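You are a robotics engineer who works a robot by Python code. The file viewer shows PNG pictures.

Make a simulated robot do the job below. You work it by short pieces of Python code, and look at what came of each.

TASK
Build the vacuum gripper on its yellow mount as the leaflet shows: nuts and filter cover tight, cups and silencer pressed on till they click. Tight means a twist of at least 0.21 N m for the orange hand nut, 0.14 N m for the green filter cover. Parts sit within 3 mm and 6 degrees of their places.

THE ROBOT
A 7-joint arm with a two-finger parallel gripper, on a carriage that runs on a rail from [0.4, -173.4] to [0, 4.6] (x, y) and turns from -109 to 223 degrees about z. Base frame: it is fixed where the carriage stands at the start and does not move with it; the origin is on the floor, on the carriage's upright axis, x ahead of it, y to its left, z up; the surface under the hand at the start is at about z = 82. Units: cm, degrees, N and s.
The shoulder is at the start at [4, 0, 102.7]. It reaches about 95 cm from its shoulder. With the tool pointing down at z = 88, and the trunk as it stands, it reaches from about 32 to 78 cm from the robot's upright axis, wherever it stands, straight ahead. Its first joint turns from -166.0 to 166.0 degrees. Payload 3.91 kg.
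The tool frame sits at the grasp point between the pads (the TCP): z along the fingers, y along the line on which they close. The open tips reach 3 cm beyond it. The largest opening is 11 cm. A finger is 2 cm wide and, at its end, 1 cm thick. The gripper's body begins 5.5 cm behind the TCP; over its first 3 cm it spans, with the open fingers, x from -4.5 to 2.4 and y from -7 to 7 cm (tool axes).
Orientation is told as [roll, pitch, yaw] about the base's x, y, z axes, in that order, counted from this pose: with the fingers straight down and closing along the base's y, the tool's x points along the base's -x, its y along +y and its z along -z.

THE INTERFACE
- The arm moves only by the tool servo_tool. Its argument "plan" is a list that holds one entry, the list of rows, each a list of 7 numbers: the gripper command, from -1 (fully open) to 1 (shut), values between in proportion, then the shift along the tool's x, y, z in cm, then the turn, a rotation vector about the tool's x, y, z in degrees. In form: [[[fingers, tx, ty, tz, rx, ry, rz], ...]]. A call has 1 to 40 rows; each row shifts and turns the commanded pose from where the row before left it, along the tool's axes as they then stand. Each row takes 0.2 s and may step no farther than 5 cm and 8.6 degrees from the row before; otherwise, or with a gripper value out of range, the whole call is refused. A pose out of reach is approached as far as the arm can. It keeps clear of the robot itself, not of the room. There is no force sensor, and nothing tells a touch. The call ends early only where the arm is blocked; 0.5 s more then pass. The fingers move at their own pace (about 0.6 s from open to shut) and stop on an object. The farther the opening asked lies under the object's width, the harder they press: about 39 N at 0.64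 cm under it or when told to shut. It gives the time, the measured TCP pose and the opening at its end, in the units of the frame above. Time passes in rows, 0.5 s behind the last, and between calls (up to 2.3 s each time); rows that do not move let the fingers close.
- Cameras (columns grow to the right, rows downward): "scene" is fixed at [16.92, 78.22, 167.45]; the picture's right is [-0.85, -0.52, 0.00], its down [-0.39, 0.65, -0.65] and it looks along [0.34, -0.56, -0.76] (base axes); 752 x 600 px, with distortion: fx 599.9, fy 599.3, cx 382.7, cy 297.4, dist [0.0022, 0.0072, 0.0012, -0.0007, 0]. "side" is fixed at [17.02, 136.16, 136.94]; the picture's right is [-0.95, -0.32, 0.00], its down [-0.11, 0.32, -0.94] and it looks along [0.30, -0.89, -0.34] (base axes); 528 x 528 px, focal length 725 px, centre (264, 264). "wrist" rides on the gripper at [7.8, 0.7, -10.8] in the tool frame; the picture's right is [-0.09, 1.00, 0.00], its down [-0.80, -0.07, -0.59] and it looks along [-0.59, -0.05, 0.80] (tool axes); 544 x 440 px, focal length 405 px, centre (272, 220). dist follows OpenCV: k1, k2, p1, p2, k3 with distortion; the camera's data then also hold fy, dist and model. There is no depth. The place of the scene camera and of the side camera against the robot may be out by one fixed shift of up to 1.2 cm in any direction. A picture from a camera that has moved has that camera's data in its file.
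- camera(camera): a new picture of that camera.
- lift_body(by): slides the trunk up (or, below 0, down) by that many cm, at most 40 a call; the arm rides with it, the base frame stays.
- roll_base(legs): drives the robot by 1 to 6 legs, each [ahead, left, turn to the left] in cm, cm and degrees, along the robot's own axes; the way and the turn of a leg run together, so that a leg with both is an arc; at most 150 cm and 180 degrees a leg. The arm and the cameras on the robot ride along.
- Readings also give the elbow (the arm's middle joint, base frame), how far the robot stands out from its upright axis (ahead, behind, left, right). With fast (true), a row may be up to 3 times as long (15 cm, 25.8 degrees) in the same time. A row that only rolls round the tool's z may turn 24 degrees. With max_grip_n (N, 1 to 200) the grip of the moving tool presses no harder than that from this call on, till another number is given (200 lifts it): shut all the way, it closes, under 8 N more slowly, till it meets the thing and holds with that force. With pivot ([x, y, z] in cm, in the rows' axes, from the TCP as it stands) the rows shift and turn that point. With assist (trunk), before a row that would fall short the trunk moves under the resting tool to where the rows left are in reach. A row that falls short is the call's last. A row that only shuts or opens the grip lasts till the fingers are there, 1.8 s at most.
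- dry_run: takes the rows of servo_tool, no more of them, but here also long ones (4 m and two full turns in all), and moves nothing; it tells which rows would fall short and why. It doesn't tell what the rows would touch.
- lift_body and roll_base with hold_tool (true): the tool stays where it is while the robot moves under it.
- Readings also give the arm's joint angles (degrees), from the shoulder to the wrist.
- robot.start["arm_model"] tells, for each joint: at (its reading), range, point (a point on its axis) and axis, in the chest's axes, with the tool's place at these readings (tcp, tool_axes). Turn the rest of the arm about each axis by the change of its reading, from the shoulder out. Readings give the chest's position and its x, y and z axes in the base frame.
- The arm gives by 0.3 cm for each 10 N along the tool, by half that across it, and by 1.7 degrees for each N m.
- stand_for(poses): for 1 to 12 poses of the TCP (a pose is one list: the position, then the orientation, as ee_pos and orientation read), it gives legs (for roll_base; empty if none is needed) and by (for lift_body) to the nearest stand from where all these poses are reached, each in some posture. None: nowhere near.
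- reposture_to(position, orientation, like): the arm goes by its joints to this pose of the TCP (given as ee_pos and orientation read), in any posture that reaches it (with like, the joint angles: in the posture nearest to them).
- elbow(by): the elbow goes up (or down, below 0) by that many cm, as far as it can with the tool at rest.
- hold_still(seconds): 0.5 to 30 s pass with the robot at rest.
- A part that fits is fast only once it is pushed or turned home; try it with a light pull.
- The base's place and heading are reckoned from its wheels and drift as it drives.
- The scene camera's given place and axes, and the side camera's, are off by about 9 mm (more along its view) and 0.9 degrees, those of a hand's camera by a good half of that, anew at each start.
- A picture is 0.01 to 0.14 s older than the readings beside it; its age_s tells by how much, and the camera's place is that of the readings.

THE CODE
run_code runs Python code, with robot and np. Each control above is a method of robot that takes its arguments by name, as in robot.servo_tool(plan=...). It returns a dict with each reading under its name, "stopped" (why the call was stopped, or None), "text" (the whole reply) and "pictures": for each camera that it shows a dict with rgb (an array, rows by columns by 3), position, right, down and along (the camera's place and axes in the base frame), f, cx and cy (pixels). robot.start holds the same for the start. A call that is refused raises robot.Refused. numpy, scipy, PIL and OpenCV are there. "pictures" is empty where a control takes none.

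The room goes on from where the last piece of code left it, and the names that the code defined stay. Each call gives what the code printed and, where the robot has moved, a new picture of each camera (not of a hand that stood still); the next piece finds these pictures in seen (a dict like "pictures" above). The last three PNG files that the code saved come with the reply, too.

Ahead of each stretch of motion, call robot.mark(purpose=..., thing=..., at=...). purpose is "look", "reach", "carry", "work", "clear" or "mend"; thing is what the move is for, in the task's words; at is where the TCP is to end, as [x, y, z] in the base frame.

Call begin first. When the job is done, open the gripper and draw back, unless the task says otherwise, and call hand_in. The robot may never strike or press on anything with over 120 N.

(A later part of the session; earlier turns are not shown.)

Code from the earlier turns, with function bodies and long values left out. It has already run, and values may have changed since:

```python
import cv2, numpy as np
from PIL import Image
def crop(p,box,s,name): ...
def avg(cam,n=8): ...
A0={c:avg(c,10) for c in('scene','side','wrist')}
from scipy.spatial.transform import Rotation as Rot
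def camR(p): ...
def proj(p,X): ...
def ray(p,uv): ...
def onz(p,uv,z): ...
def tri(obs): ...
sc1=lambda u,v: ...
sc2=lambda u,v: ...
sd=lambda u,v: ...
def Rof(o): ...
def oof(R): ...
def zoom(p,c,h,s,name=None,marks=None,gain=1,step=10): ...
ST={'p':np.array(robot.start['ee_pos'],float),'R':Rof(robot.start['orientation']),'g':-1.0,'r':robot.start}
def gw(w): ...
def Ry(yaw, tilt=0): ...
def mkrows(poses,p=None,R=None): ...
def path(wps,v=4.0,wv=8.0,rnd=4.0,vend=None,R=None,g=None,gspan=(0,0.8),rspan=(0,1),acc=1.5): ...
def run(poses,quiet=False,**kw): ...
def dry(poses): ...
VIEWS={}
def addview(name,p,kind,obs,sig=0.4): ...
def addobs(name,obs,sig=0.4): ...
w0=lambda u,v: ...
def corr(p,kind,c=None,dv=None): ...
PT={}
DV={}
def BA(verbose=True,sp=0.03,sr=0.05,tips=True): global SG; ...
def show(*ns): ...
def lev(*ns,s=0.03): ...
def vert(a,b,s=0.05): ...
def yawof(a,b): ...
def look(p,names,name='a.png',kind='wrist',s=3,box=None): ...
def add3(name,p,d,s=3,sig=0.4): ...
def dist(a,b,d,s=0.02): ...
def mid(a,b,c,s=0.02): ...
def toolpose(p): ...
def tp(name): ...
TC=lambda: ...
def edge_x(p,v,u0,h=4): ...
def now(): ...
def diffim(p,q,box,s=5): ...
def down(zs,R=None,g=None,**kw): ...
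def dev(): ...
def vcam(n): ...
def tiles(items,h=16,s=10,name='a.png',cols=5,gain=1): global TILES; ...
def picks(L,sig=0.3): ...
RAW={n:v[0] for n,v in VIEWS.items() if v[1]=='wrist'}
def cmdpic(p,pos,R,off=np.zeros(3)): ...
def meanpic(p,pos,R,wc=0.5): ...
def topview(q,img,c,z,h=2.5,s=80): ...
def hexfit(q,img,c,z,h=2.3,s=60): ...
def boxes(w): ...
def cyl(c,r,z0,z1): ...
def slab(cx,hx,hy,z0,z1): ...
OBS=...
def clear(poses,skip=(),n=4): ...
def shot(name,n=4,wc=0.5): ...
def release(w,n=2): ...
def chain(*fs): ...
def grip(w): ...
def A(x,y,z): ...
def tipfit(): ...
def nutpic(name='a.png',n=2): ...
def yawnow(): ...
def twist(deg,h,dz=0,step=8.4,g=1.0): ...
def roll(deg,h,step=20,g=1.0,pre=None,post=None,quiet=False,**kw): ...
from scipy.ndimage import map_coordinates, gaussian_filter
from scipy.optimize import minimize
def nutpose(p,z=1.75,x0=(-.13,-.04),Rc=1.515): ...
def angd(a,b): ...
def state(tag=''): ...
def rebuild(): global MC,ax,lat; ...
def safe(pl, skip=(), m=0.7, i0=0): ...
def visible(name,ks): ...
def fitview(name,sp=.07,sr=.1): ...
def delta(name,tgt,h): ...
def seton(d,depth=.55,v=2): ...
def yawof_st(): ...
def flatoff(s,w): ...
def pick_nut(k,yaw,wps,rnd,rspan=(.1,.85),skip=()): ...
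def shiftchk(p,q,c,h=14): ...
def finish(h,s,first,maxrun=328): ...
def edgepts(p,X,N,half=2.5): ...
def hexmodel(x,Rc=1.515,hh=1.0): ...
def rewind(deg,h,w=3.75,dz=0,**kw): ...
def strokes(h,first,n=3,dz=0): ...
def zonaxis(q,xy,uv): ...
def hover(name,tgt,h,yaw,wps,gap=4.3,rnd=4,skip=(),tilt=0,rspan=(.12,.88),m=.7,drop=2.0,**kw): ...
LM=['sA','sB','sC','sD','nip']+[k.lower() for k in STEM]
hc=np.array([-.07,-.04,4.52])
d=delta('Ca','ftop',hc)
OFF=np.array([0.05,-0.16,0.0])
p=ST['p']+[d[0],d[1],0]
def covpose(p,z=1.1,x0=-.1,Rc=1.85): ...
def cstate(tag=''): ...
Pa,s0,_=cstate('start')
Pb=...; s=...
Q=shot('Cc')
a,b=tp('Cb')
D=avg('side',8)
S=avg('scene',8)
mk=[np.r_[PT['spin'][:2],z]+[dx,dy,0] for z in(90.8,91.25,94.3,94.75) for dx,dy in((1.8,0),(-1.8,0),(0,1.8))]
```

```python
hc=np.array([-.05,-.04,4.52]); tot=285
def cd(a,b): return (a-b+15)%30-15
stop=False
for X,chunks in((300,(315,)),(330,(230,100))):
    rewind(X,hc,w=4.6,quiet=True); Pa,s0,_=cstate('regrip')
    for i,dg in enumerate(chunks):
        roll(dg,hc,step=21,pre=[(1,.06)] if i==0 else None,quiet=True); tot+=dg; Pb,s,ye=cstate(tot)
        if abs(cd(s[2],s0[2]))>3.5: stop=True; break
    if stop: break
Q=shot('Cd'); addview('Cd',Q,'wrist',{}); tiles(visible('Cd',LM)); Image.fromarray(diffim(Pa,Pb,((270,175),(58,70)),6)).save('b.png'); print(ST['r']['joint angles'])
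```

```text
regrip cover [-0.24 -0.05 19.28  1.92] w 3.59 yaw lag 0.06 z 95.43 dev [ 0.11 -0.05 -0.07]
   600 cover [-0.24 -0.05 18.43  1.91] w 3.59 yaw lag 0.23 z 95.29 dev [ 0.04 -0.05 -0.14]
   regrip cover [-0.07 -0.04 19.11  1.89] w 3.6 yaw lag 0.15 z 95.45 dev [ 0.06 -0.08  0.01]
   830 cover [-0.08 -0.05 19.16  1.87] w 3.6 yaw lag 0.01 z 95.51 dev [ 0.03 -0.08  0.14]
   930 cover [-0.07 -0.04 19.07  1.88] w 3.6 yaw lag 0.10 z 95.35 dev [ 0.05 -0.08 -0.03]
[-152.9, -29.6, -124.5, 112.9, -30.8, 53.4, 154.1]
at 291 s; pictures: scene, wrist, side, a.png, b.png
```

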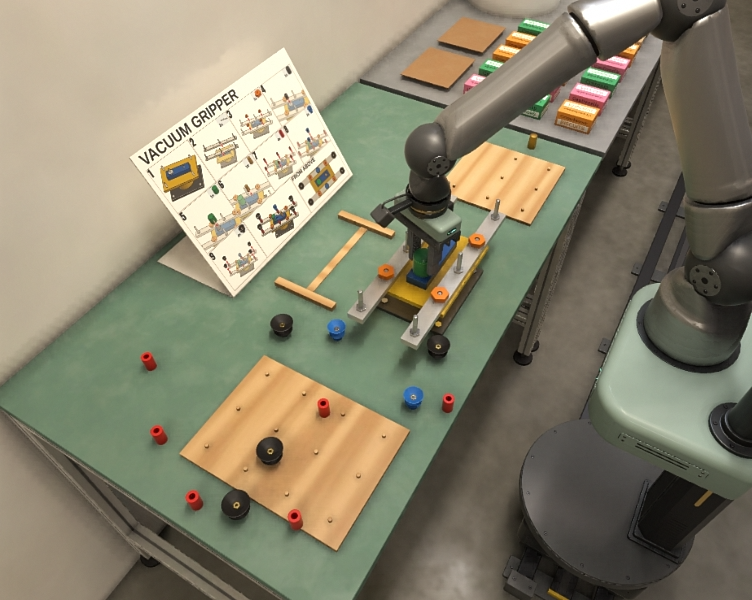

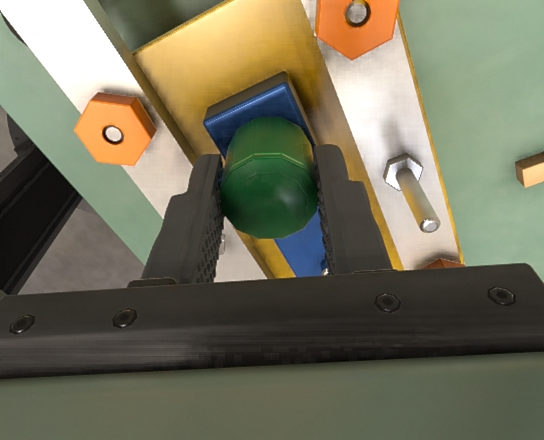

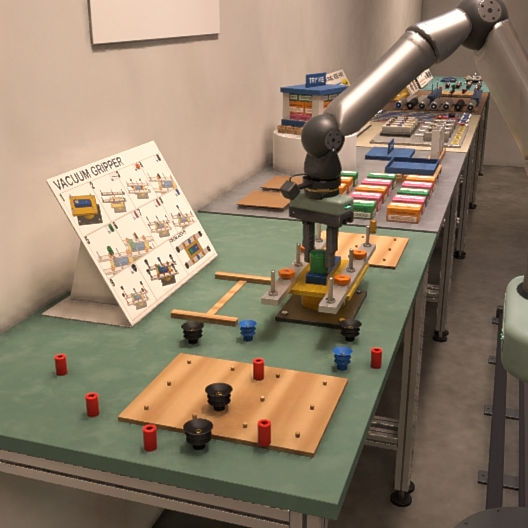

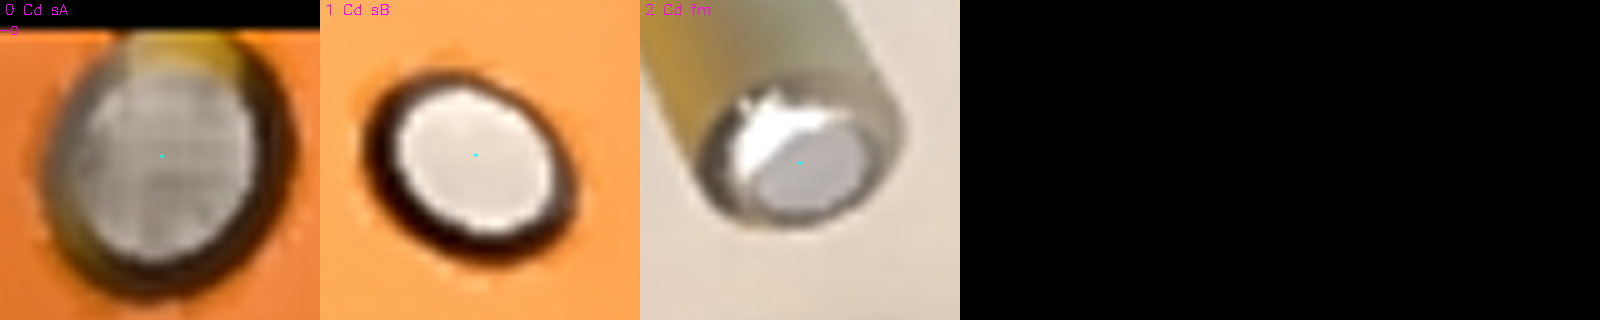

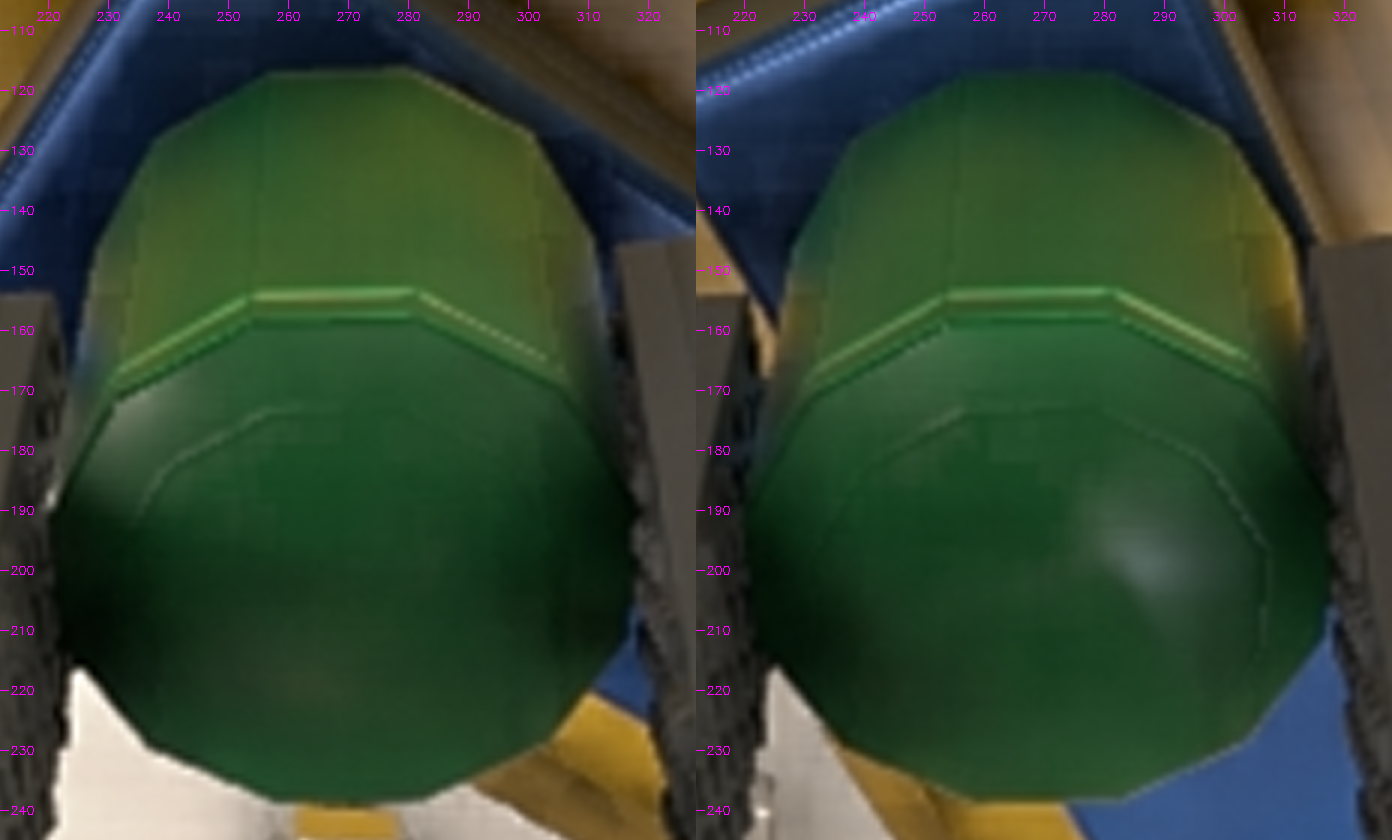

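```python
rewind(300,hc,w=4.6,quiet=True); Pa,s0,_=cstate('regrip'); done=0
for dg in(130,22,22,22,22,40,40):
    roll(dg,hc,step=21 if dg>60 else 11,pre=[(1,.05)] if done==0 else None,quiet=True); tot+=dg; done+=dg; Pb,s,ye=cstate(tot)
    if abs(cd(s[2],s0[2]))>3 or ST['r']['width']>3.66: break
Image.fromarray(diffim(Pa,Pb,((270,175),(58,70)),6)).save('b.png'); print(ST['r']['joint angles'])
```

```text
regrip cover [ 0.08 -0.03 18.14  1.84] w 3.59 yaw lag 0.24 z 95.6 dev [-0.01 -0.15  0.23]
   1060 cover [ 0.09 -0.03 18.98  1.84] w 3.59 yaw lag 0.12 z 95.48 dev [0.07 0.01 0.15]
   1082 cover [ 0.13 -0.03 17.12  1.84] w 3.59 yaw lag 0.67 z 95.41 dev [0.02 0.02 0.08]
   1104 cover [-0.01 -0.04 25.41  1.85] w 3.61 yaw lag 0.44 z 95.39 dev [-0.02 -0.02  0.07]
[-145.3, -37.3, -112.1, 113.1, -41.4, 58.3, 36.5]
at 300 s; pictures: scene, wrist, side, b.png
```

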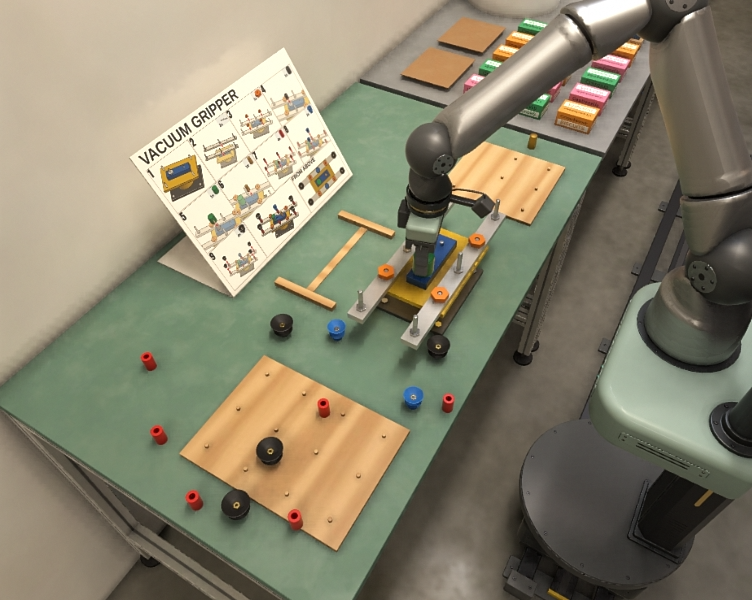

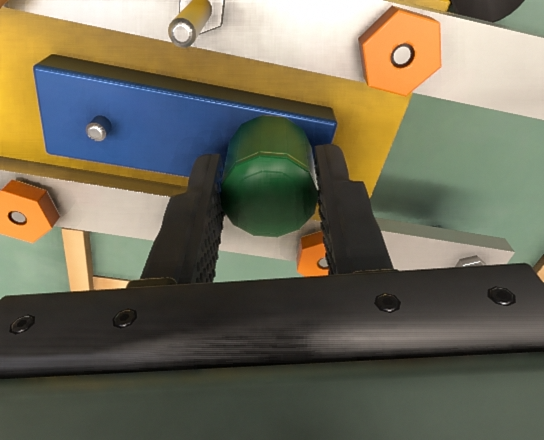

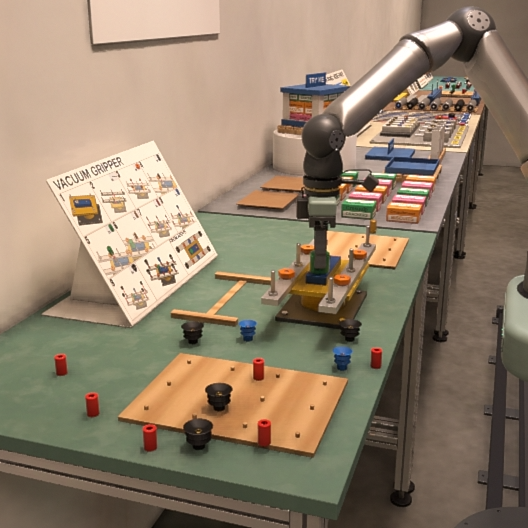

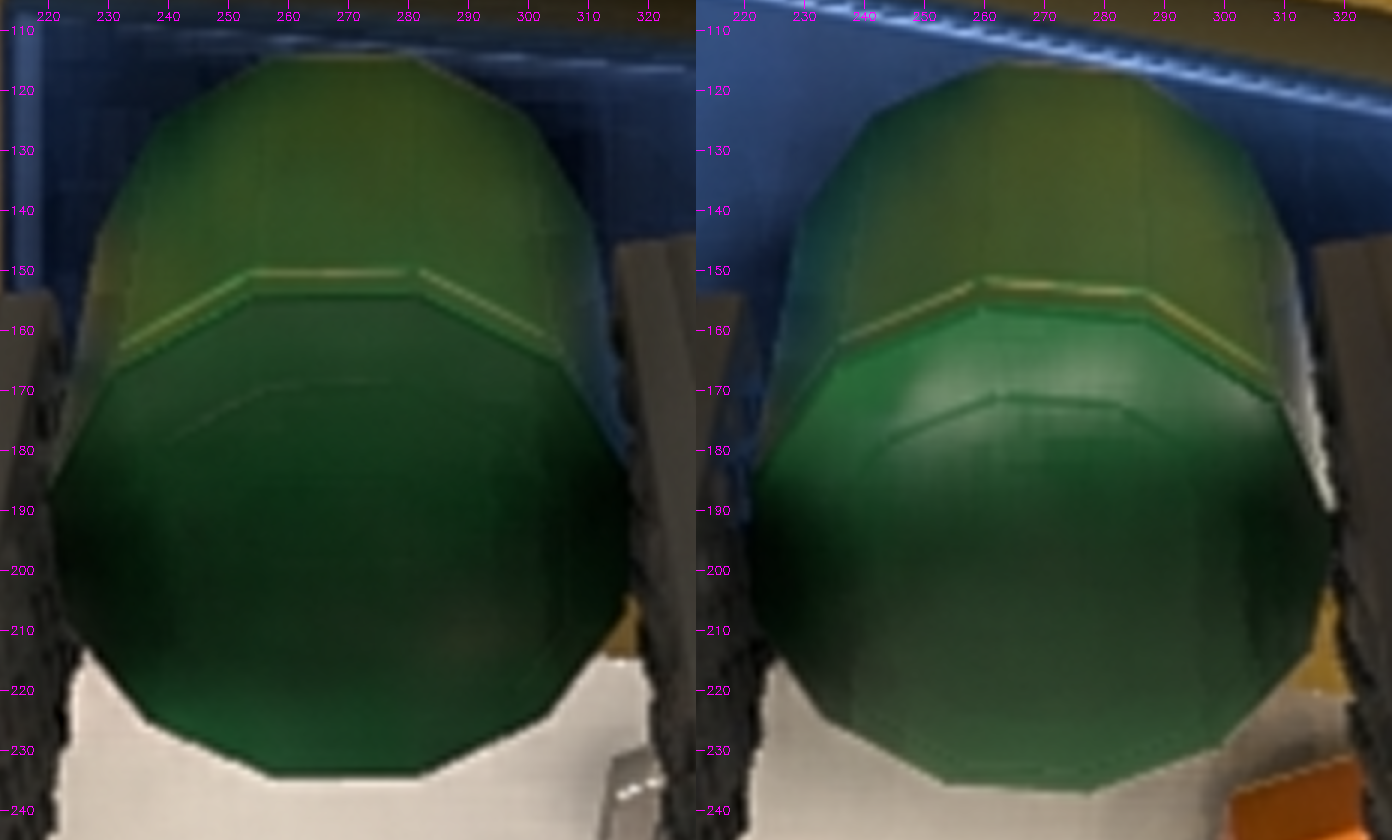

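```python
roll(8,hc,step=4,pre=[(1,0)],max_grip_n=200,quiet=True); Pb,s,ye=cstate('firm')
Q1=shot('Ce')
robot.mark(purpose='clear',thing='green filter cover',at=[47.5,13.2,101])
run(release(4.8,1),quiet=True); Pc,s,ye=cstate('released'); Q2=shot('Cf')
addview('Ce',Q1,'wrist',{}); addview('Cf',Q2,'wrist',{}); tiles(visible('Ce',LM)+visible('Cf',LM))
Image.fromarray(np.hstack([zoom(RAW['n3g'],(455,190),(55,55),7),zoom(A0['side'],(373,227),(12,12),32)[:770].repeat(1,0)[:768].tolist() if False else zoom(A0['side'],(373,227),(11,11),35)])).save('b.png')
```

```text
firm cover [-0.02 -0.04 17.49  1.86] w 3.58 yaw lag 1.27 z 95.43 dev [ 0.08 -0.08  0.11]
   released cover [-0.1  -0.21 17.34  1.86] w 4.75 yaw lag 0.34 z 95.29 dev [-0.06  0.17 -0.04]
at 301 s; pictures: scene, wrist, side, a.png, b.png
```

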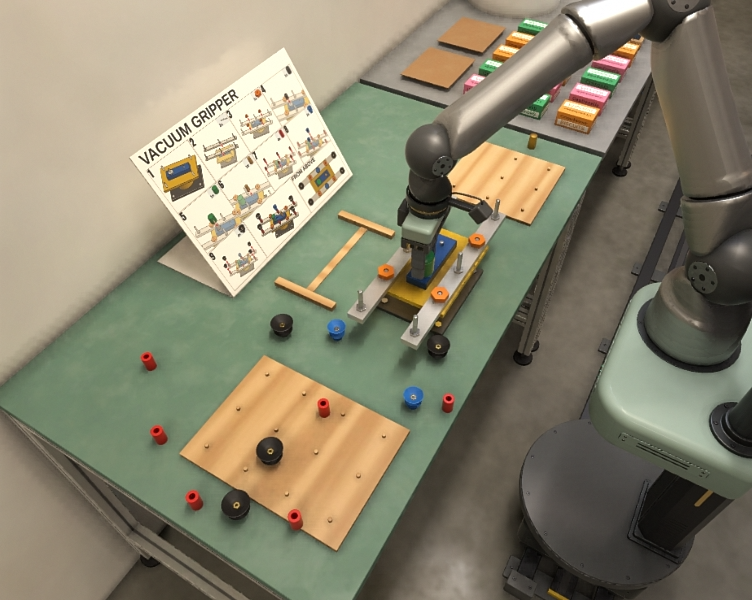

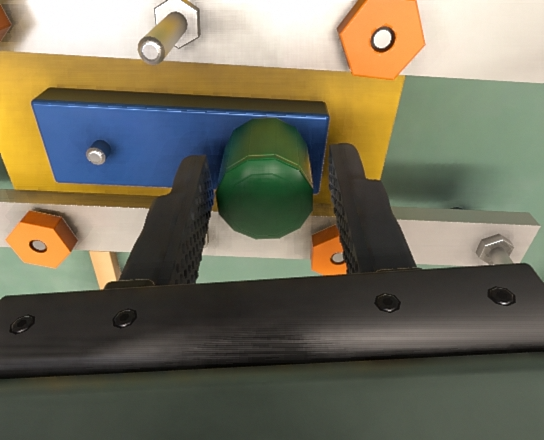

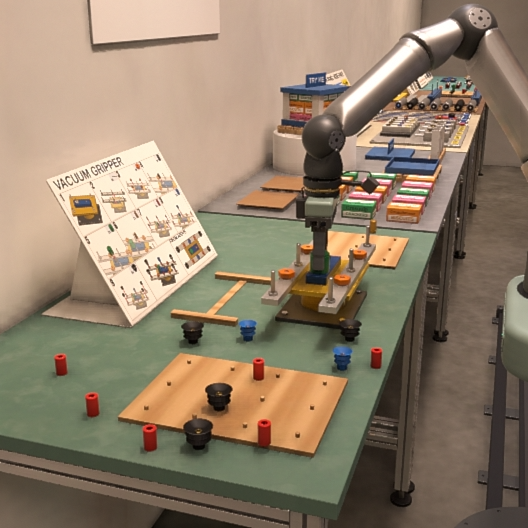

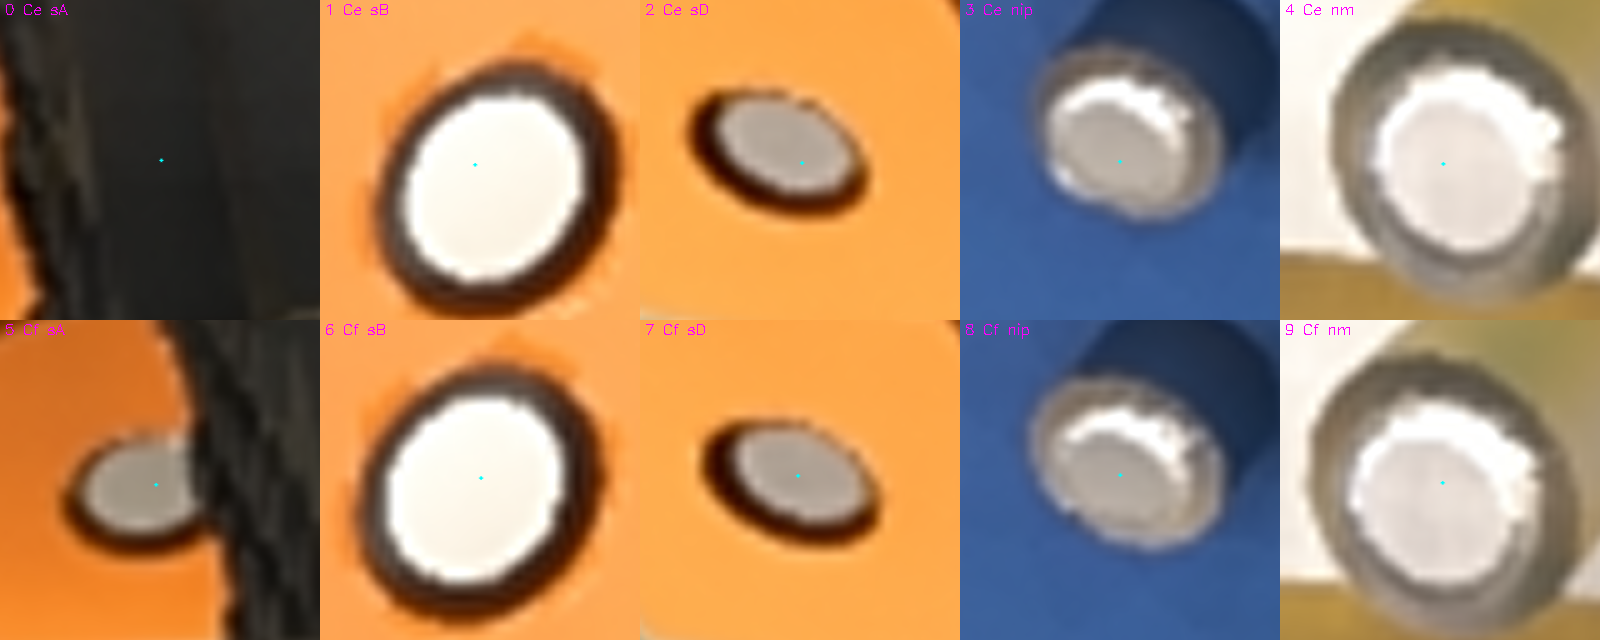

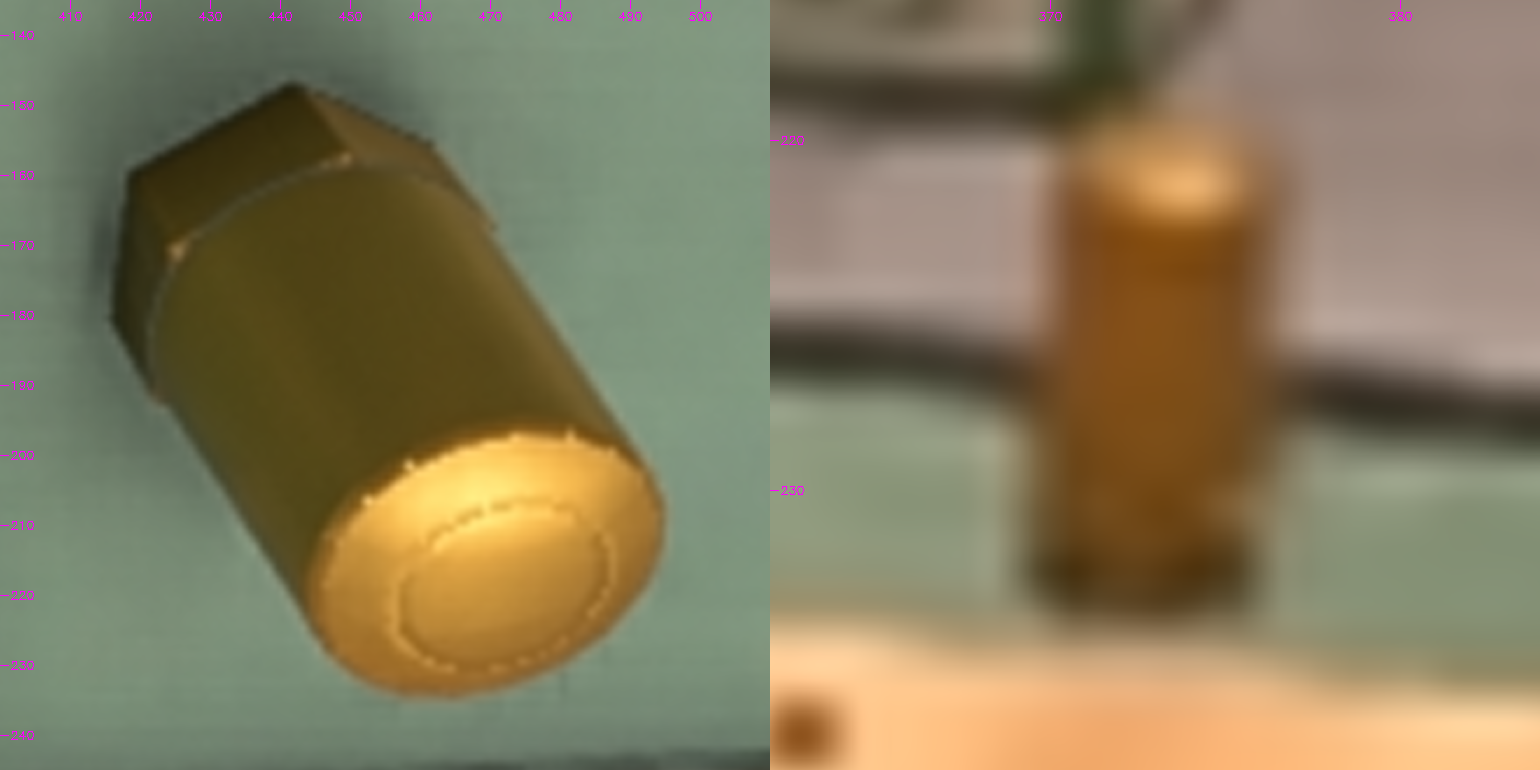

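```python
picks([(494,188),(785,147),(1113,150),(1453,177),(145,490),(475,490),(801,475),(1112,476),(1434,512)],.4)
q=vcam('n3g'); cs=np.array([onz(q,u,81.88) for u in[(416,180.5),(418.7,159.6),(442,146.6),(461.5,155.6)]]); print(cs,(cs[0]+cs[3])/2,cs[0]+cs[2]-cs[1],np.linalg.norm(cs[0]-cs[3]))
c=(cs[0]+cs[3])/2; print('top z',zonaxis(q,c,(472,218.6)),PT['sil'])
c=np.array([(c[0]+PT['sil'][0])/2,(c[1]+PT['sil'][1])/2,85.25]); OBS['cover']=cyl(PT['spin'],1.9,90.8,94.35); del OBS['fil'],OBS['spin']
p=ST['p']
pl=chain(lambda:path([[p[0],p[1],100.3],[47.5,-10,100],A(c[0],c[1],93),A(c[0],c[1],85.85)],R=Ry(30),g=gw(3.4),gspan=(.2,.5),rspan=(.1,.8),rnd=[2.5,6,4]),lambda:grip(2.0))
safe(pl,['sil','cover']); print(clear(pl[2:],['sil']))
robot.mark(purpose='reach',thing='silencer',at=[c[0],c[1],85.85])
run(pl); dev(); Q=shot('Sg'); a,b=toolpose(Q); zt=a[2]-c[2]; print(zt,a[2]-81.88)
zoom(Q,(270,185),(70,55),7,'a.png',marks=proj(TC(),[0,-.04,zt]),gain=1.5)
```

```text
[[ 48.32 -42.23  81.88]
 [ 48.35 -43.21  81.88]
 [ 47.51 -43.73  81.88]
 [ 46.67 -43.27  81.88]] [ 47.49 -42.75  81.88] [ 47.48 -42.75  81.88] 1.953098691823618
top z 85.35454748766793 [ 47.43 -42.7   85.26]
22 rows [('block', (2.83, 0)), ('n3', (3.06, 0)), ('FM', (3.41, 1)), ('NR', (3.84, 0))] every row is in reach
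[('cover', (2.9, 0)), ('NR', (3.84, 0)), ('NM', (4.19, 0)), ('FR', (4.28, 1))]
t 306.7 pos [47.71, -42.47, 85.66] ori [-0.1, 0.0, 30.2] w 1.8 err [ 0.3   0.1  -0.19] [-0.09 -0.05  0.2 ] J [-101.5, -65.1, -117.9, 81.4, -59.1, 69.1, -39.4] chest 102.77  
  at [ 47.66 -42.58  85.84] dev [ 0.2   0.14 -0.01] rot [-0.02  0.25  0.26]
0.5944232610716682 3.9644232610716728
at 307 s; pictures: scene, wrist, side, a.png
```

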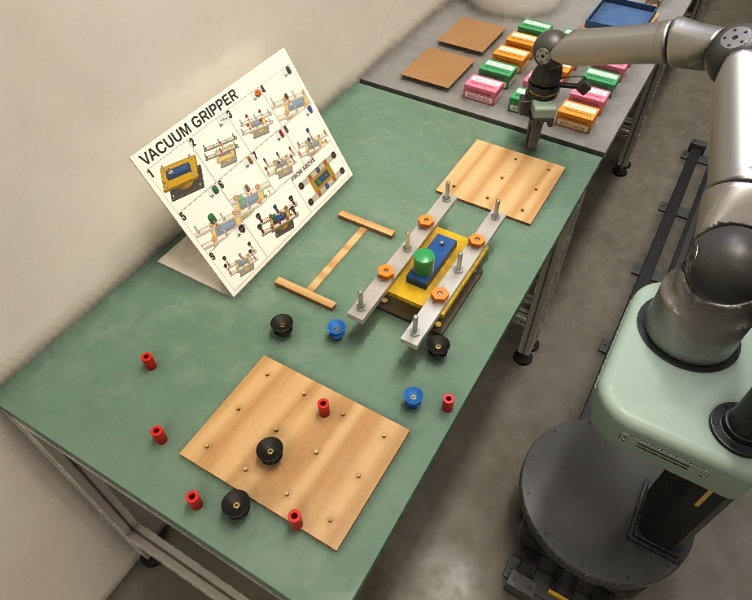

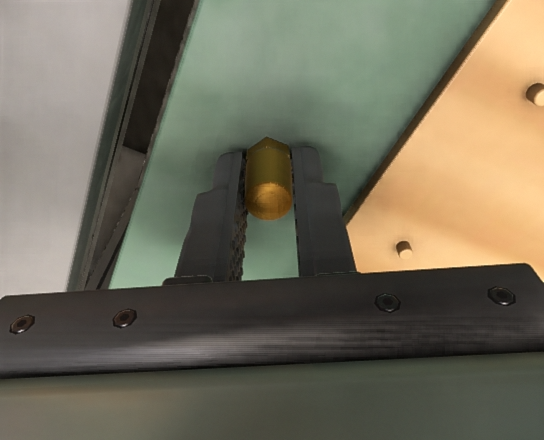

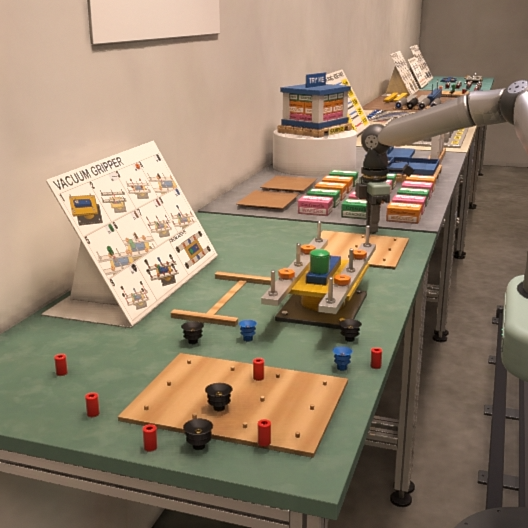

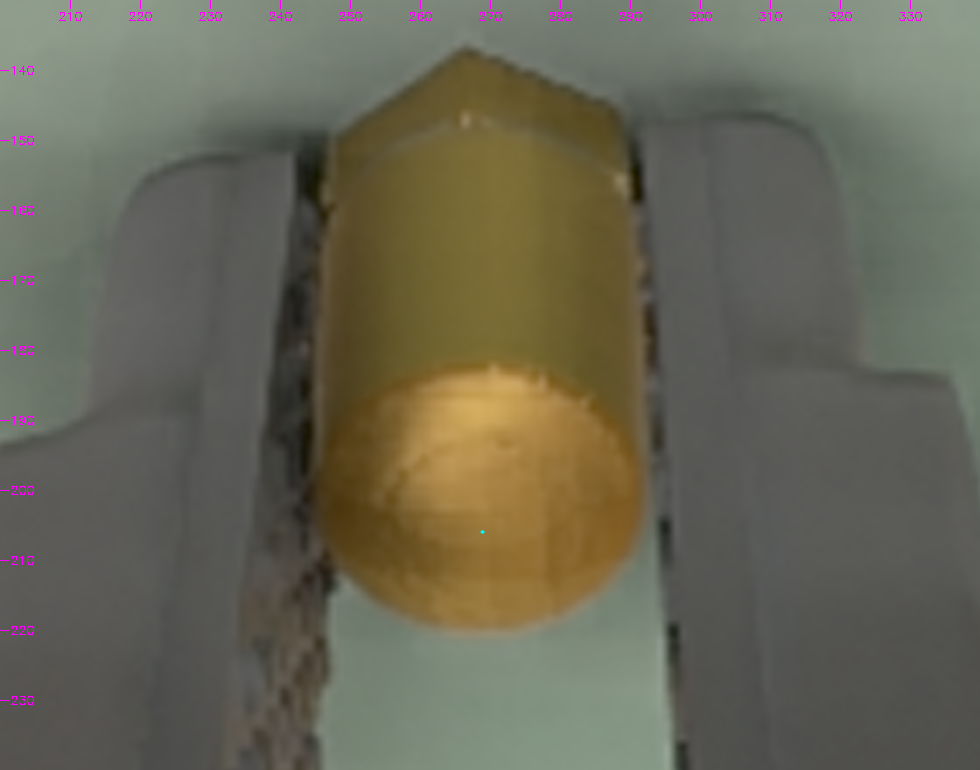

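```python
def hover(name,tgt,h,yaw,wps,gap=4.3,rnd=4,skip=(),tilt=0,rspan=(.12,.85),m=.7,drop=2.0,**kw):
    R=Ry(yaw,tilt); T=PT[tgt]+[0,0,gap]-R@h-OFF; g=ST['g']
    pl=path(list(wps)+[T+[0,0,drop],T+[0,0,.6]],R=R,rnd=list(np.broadcast_to(rnd,len(wps)))+[2.5],rspan=rspan,vend=.45)+[(T+[0,0,z],R,g) for z in(.3,.1,0)]; safe(pl,skip,m)
    run(pl,**kw); dev(); Q=shot(name); addview(name,Q,'wrist',{}); return Q
b0=onz(TC(),(266.7,136.5),3.96); print(b0,onz(TC(),(268.7,182.5),.8),onz(TC(),(268.7,220.3),.8))
hs=np.array([b0[0]-.975,-.04,3.96])
robot.mark(purpose='carry',thing='silencer',at=[47.6,6,94.8])
p=ST['p']; Q=hover('Sh','nip',hs,0,[[p[0],p[1],93],[47.5,-14,100.5]],gap=3.2,rnd=[4,8],skip=['sil'],drop=2)
tiles(visible('Sh',LM)); Image.fromarray(diffim(RAW['Sg'],Q,((270,170),(45,60)),7)).save('b.png')
```

```text
[ 1.14 -0.05  3.96] [0.85 0.03 0.8 ] [-0.79 -0.13  0.8 ]
20 rows [('cover', (3.38, 0)), ('FM', (3.98, 0)), ('NM', (4.37, 0)), ('FR', (4.78, 1))] every row is in reach
t 311.1 pos [47.58, 6.3, 98.5] ori [-0.2, 0.0, 0.6] w 1.8 err [-0.1   0.11 -0.19] [-0.2 -0.   0.6] J [-133.0, -32.3, -109.0, 113.2, -35.7, 60.5, 39.8] chest 102.58  
  at [47.77  6.18 98.56] dev [ 0.04  0.15 -0.12] rot [-0.11 -0.01  0.47]
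at 311 s; pictures: scene, wrist, side, a.png, b.png
```

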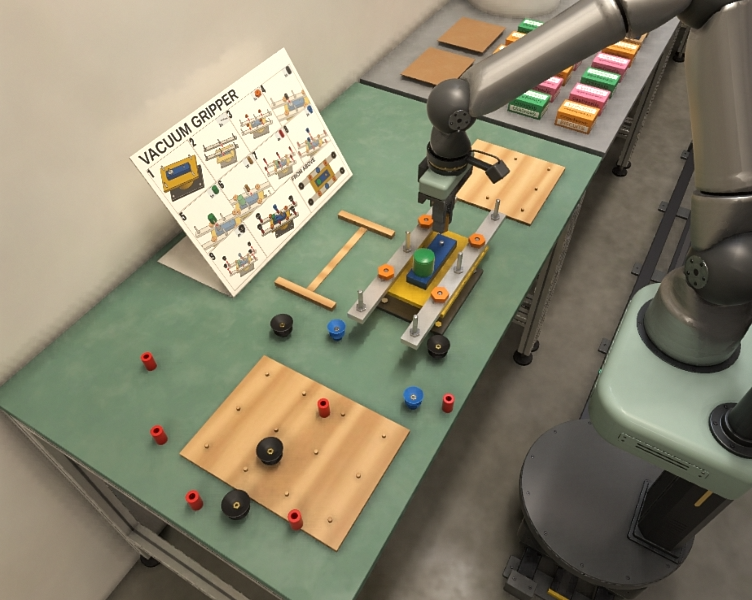

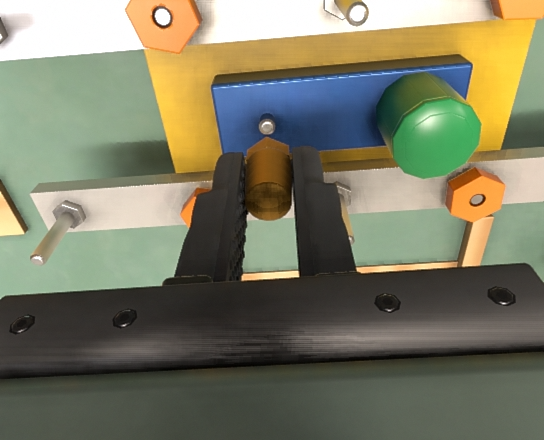

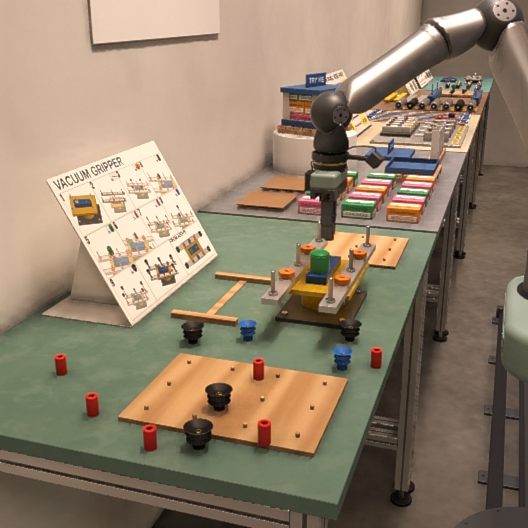

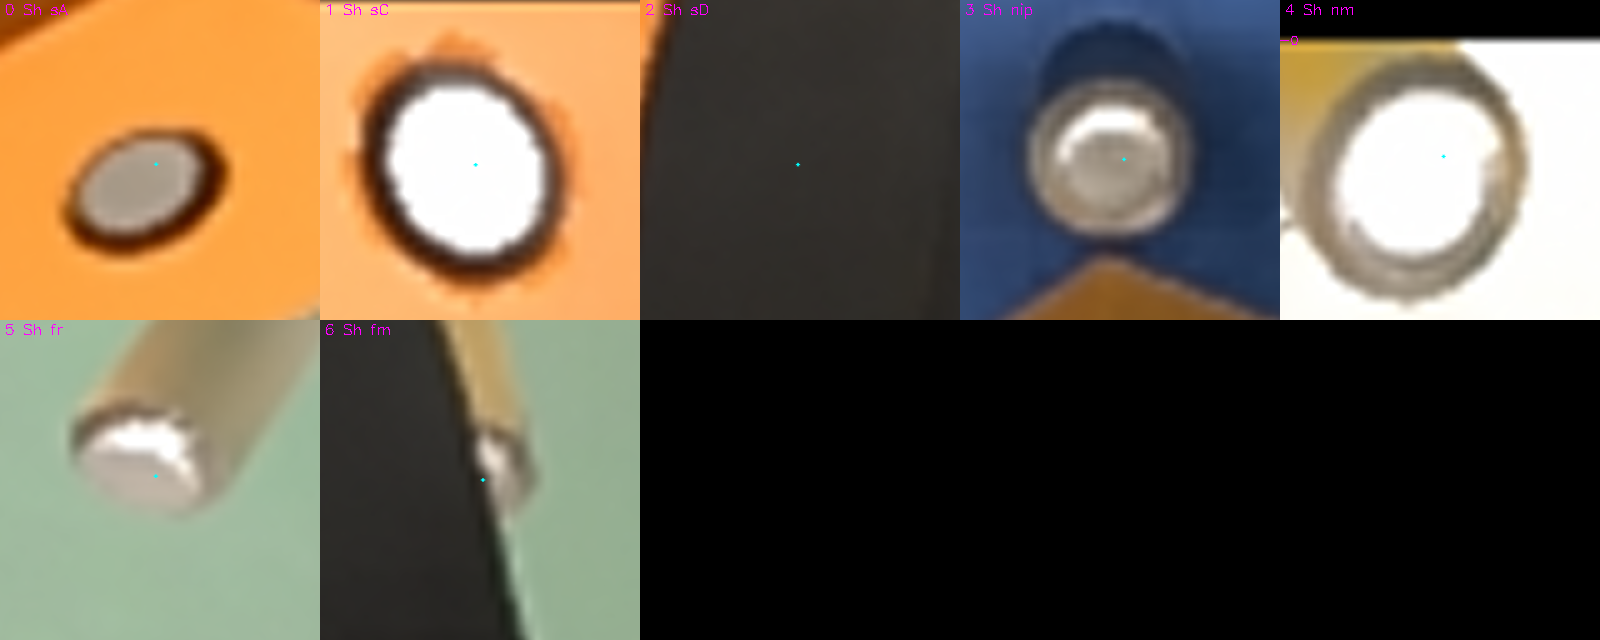

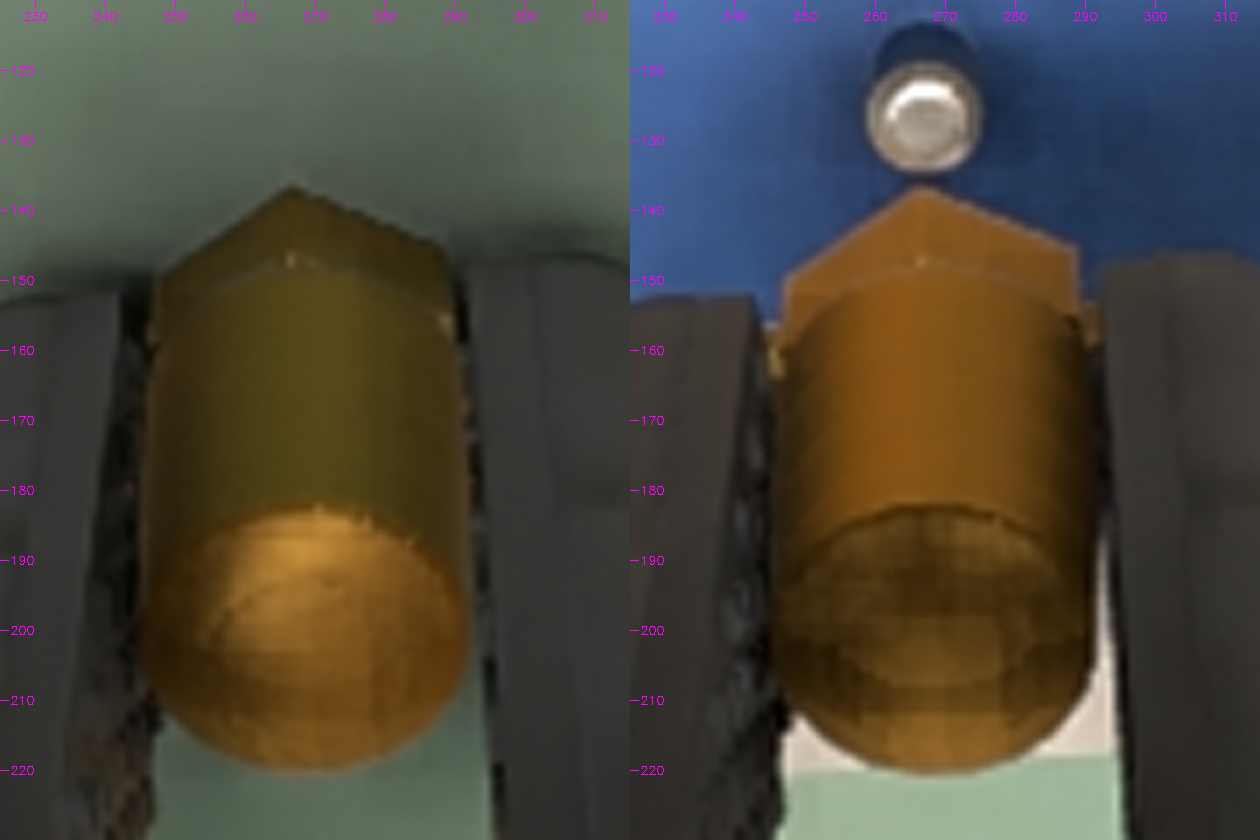

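```python
picks([(140,183),(466,168),(1109,168),(1412,174),(137,481)],.4); fitview('Sh',sp=.1,sr=.2)
a,b=tp('Sh'); print('true-cmd',a-ST['p'],Rot.from_matrix(b@ST['R'].T).as_rotvec(degrees=True))
hs=np.array([.155,-.045,3.96]); d=delta('Sh','nip',hs)
ST['R']=Rot.from_euler('z',.35,degrees=True).as_matrix()@ST['R']
OFF=0.25*OFF+0.75*(a-ST['p']); OFF[2]=0; print(OFF)
d[:2]=(PT['nip']-(ST['p']+OFF+b@hs))[:2]*.5+.5*d[:2]; print(d)
dv,p0=seton(d,depth=.3)
Q=shot('Sa'); addview('Sa',Q,'wrist',{}); tiles(visible('Sa',LM)); Image.fromarray(diffim(RAW['Sh'],Q,((270,170),(45,60)),7)).save('b.png')
```

```text
dv [ 0.01  0.1   0.01 -0.11  0.16  0.13] res {'sA': [-0.1, -0.3], 'sC': [-0.5, 0.7], 'nip': [-0.1, 0.2], 'nm': [0.9, -0.2], 'fr': [0.0, -0.3]}
true-cmd [ 0.05  0.01 -0.07] [-0.16  0.15  0.37]
delta [-0.01 -0.15 -3.13]
[ 0.05 -0.03  0.  ]
[-0.   -0.13 -3.13]
t 312.8 pos [47.69, 6.02, 95.13] ori [-0.2, -0.2, 0.5] w 1.8 err [ 0.02 -0.04 -0.13] [-0.2  -0.2   0.15] J [-135.4, -34.6, -112.5, 115.6, -39.4, 56.5, 42.4] chest 102.58  
  at [47.6   6.04 95.3 ] dev [-0.13  0.01  0.04] rot [-0.16 -0.17  0.17]
at 313 s; pictures: scene, wrist, side, a.png, b.png
```

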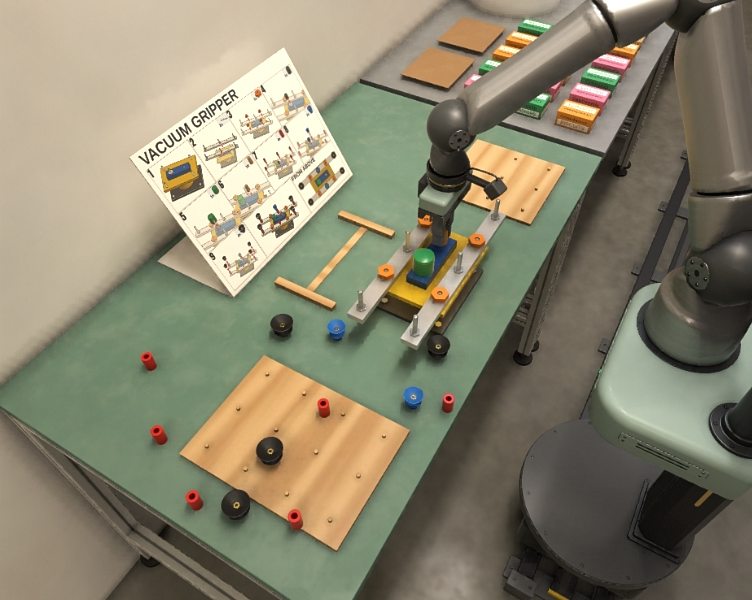

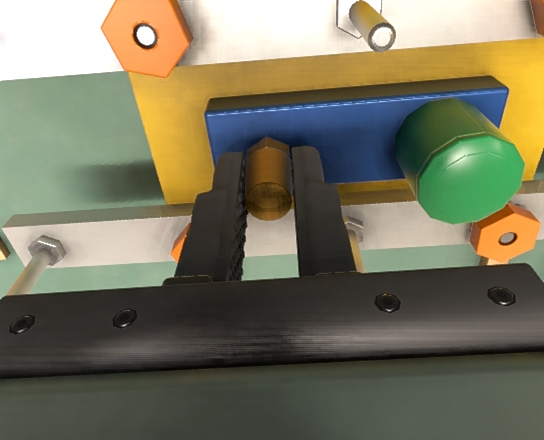

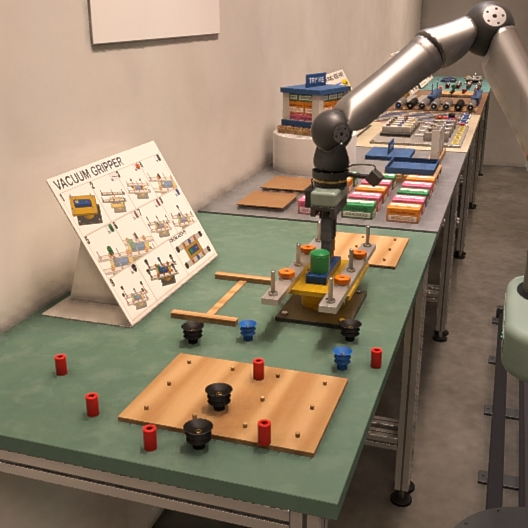

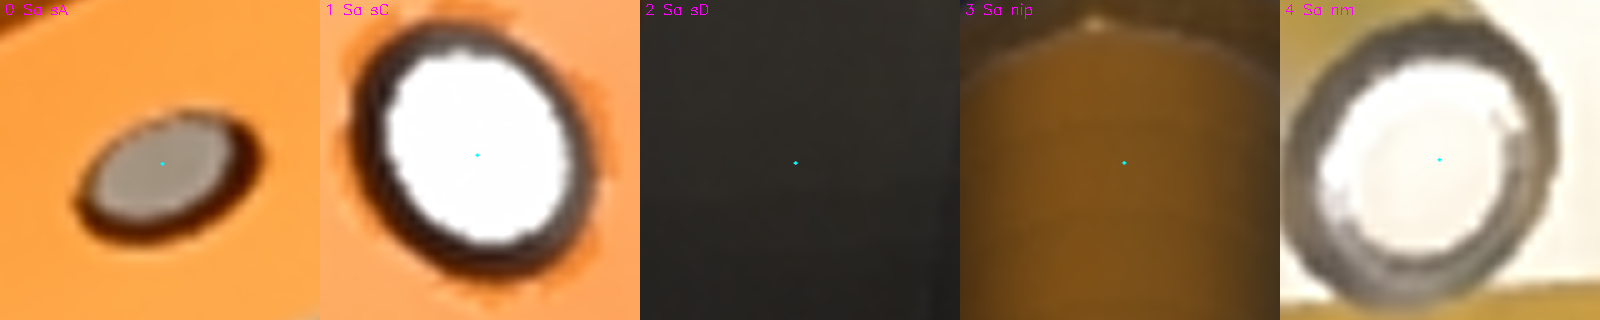

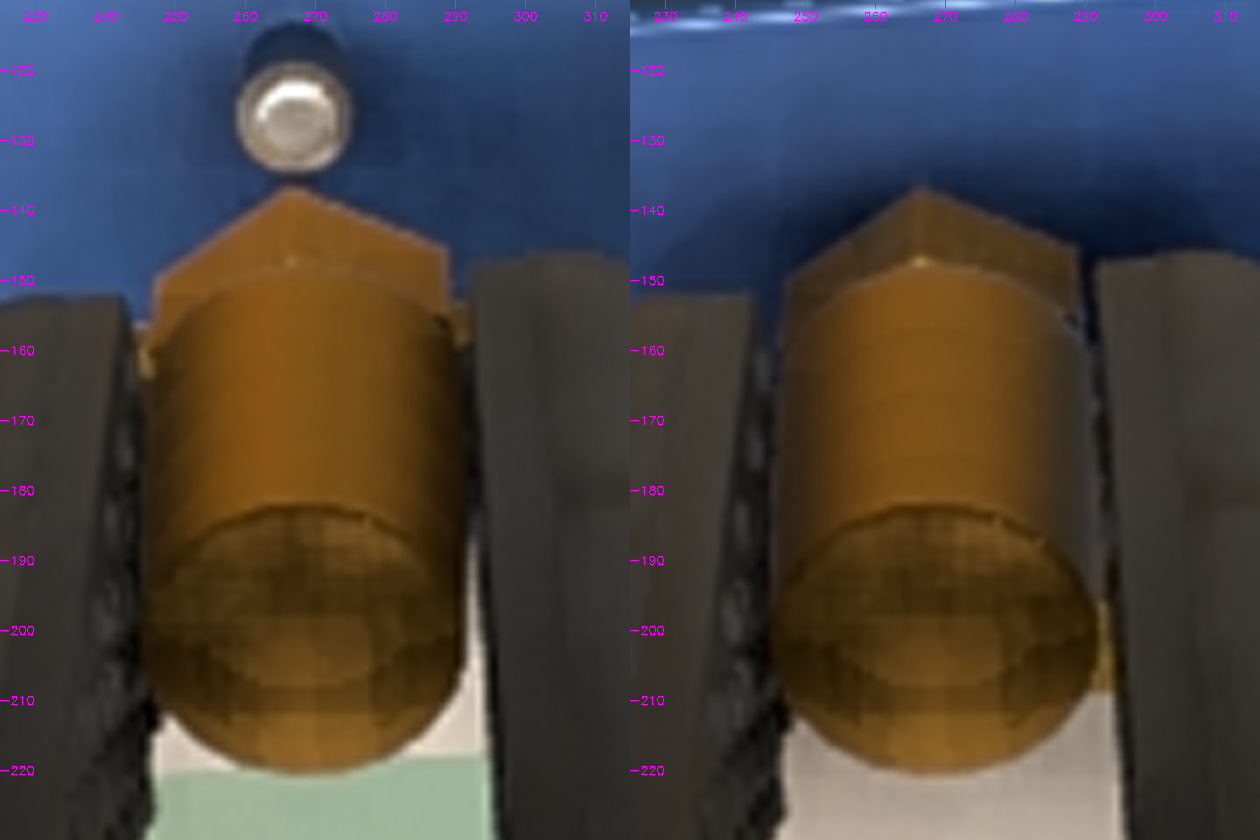

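```python
def topmatch(n0,n1,k,z=None,r=.62,s=40):
    """world shift of landmark k between two views, on the landmark's own level"""
    z=PT[k][2] if z is None else z
    def g(n,h):
        im=topview(vcam(n),VIEWS[n][0]['f32'],PT[k],z,h,s).astype(np.float32); im=cv2.GaussianBlur(np.sqrt(im),(0,0),1.2)
        return np.sqrt((cv2.Sobel(im,cv2.CV_32F,1,0)**2+cv2.Sobel(im,cv2.CV_32F,0,1)**2).sum(2))**.7
    m=cv2.matchTemplate(g(n1,r+.55),g(n0,r),cv2.TM_CCOEFF_NORMED); y,x=np.unravel_index(m.argmax(),m.shape); c=(m.shape[0]-1)/2
    if not(0<x<m.shape[1]-1 and 0<y<m.shape[0]-1): return None,0
    fx=.5*(m[y,x-1]-m[y,x+1])/(m[y,x-1]-2*m[y,x]+m[y,x+1]); fy=.5*(m[y-1,x]-m[y+1,x])/(m[y-1,x]-2*m[y,x]+m[y+1,x])
    return np.array([x+fx-c,-(y+fy-c),0])/s,m.max()
def track(n0,n1,wc=0.0,n=3,sp=.15):
    """new picture n1; landmarks picked in n0 are found again and the hand's true place is fitted"""
    addview(n1,shot(n1,n,wc),'wrist',{}); DV.pop(n1,None); vis=[k for _,k in visible(n1,list(VIEWS[n0][2]))]; sc={}
    for k in vis:
        e,q=topmatch(n0,n1,k); sc[k]=round(float(q),2)
        if q>.72: addobs(n1,{k:proj(vcam(n1),onz(vcam(n0),VIEWS[n0][2][k][0],PT[k][2])+e)[0]},.4)
    print('  match',sc,end=' ')
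    if VIEWS[n1][2]: fitview(n1,sp=sp,sr=.12)
    a,b=tp(n1); print('  true',a,'true-cmd',a-ST['p']-OFF); return a,b
picks([(162,168),(477,148),(1425,178)],.4); fitview('Sa',sp=.1); a,b=tp('Sa'); print(a,a+b@hs,PT['nip'])
robot.mark(purpose='work',thing='silencer',at=[47.7,6,94.76])
down([95.0,94.7,94.45]); track('Sa','Sb')
down([94.25,94.05]); track('Sa','Sc')
Image.fromarray(np.hstack([zoom(RAW[n],(270,170),(38,60),7) for n in('Sa','Sb','Sc')])).save('b.png')
```

```text
dv [-0.03  0.05  0.01 -0.12 -0.03  0.01] res {'sA': [-0.5, 0.1], 'sC': [-0.1, 1.3], 'nm': [0.4, -0.8]}
[47.63  6.07 95.3 ] [47.49  6.01 91.34] [47.56  5.99 91.53]
t 313.6 pos [47.68, 5.99, 94.63] ori [-0.1, -0.2, 0.4] w 1.79 err [ 0.01 -0.07  0.18] [-0.1  -0.2   0.05] J [-135.8, -35.2, -113.2, 116.0, -40.1, 55.7, 42.9] chest 102.59  
  match {'sA': 1.0, 'sC': 0.99, 'nm': 0.92} dv [-0.12  0.08  0.05 -0.16 -0.04 -0.03] res {'sA': [-0.5, 0.1], 'sC': [-0.1, 0.7], 'nm': [0.4, -0.7]}
  true [47.65  6.06 94.6 ] true-cmd [-0.08  0.03  0.15]
t 314.2 pos [47.67, 5.99, 94.63] ori [-0.1, -0.4, 0.4] w 1.79 err [-0.   -0.07  0.58] [-0.1  -0.4   0.05] J [-135.9, -35.2, -113.3, 116.0, -40.3, 55.5, 43.1] chest 102.61  
  match {'sA': 0.99, 'sC': 0.98, 'nm': 0.89} dv [ 0.03  0.06 -0.04 -0.21 -0.04 -0.01] res {'sA': [-0.5, 0.1], 'sC': [-0.1, 0.7], 'nm': [0.3, -0.5]}
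  true [47.64  6.06 94.6 ] true-cmd [-0.08  0.03  0.55]
at 314 s; pictures: scene, wrist, side, b.png
```

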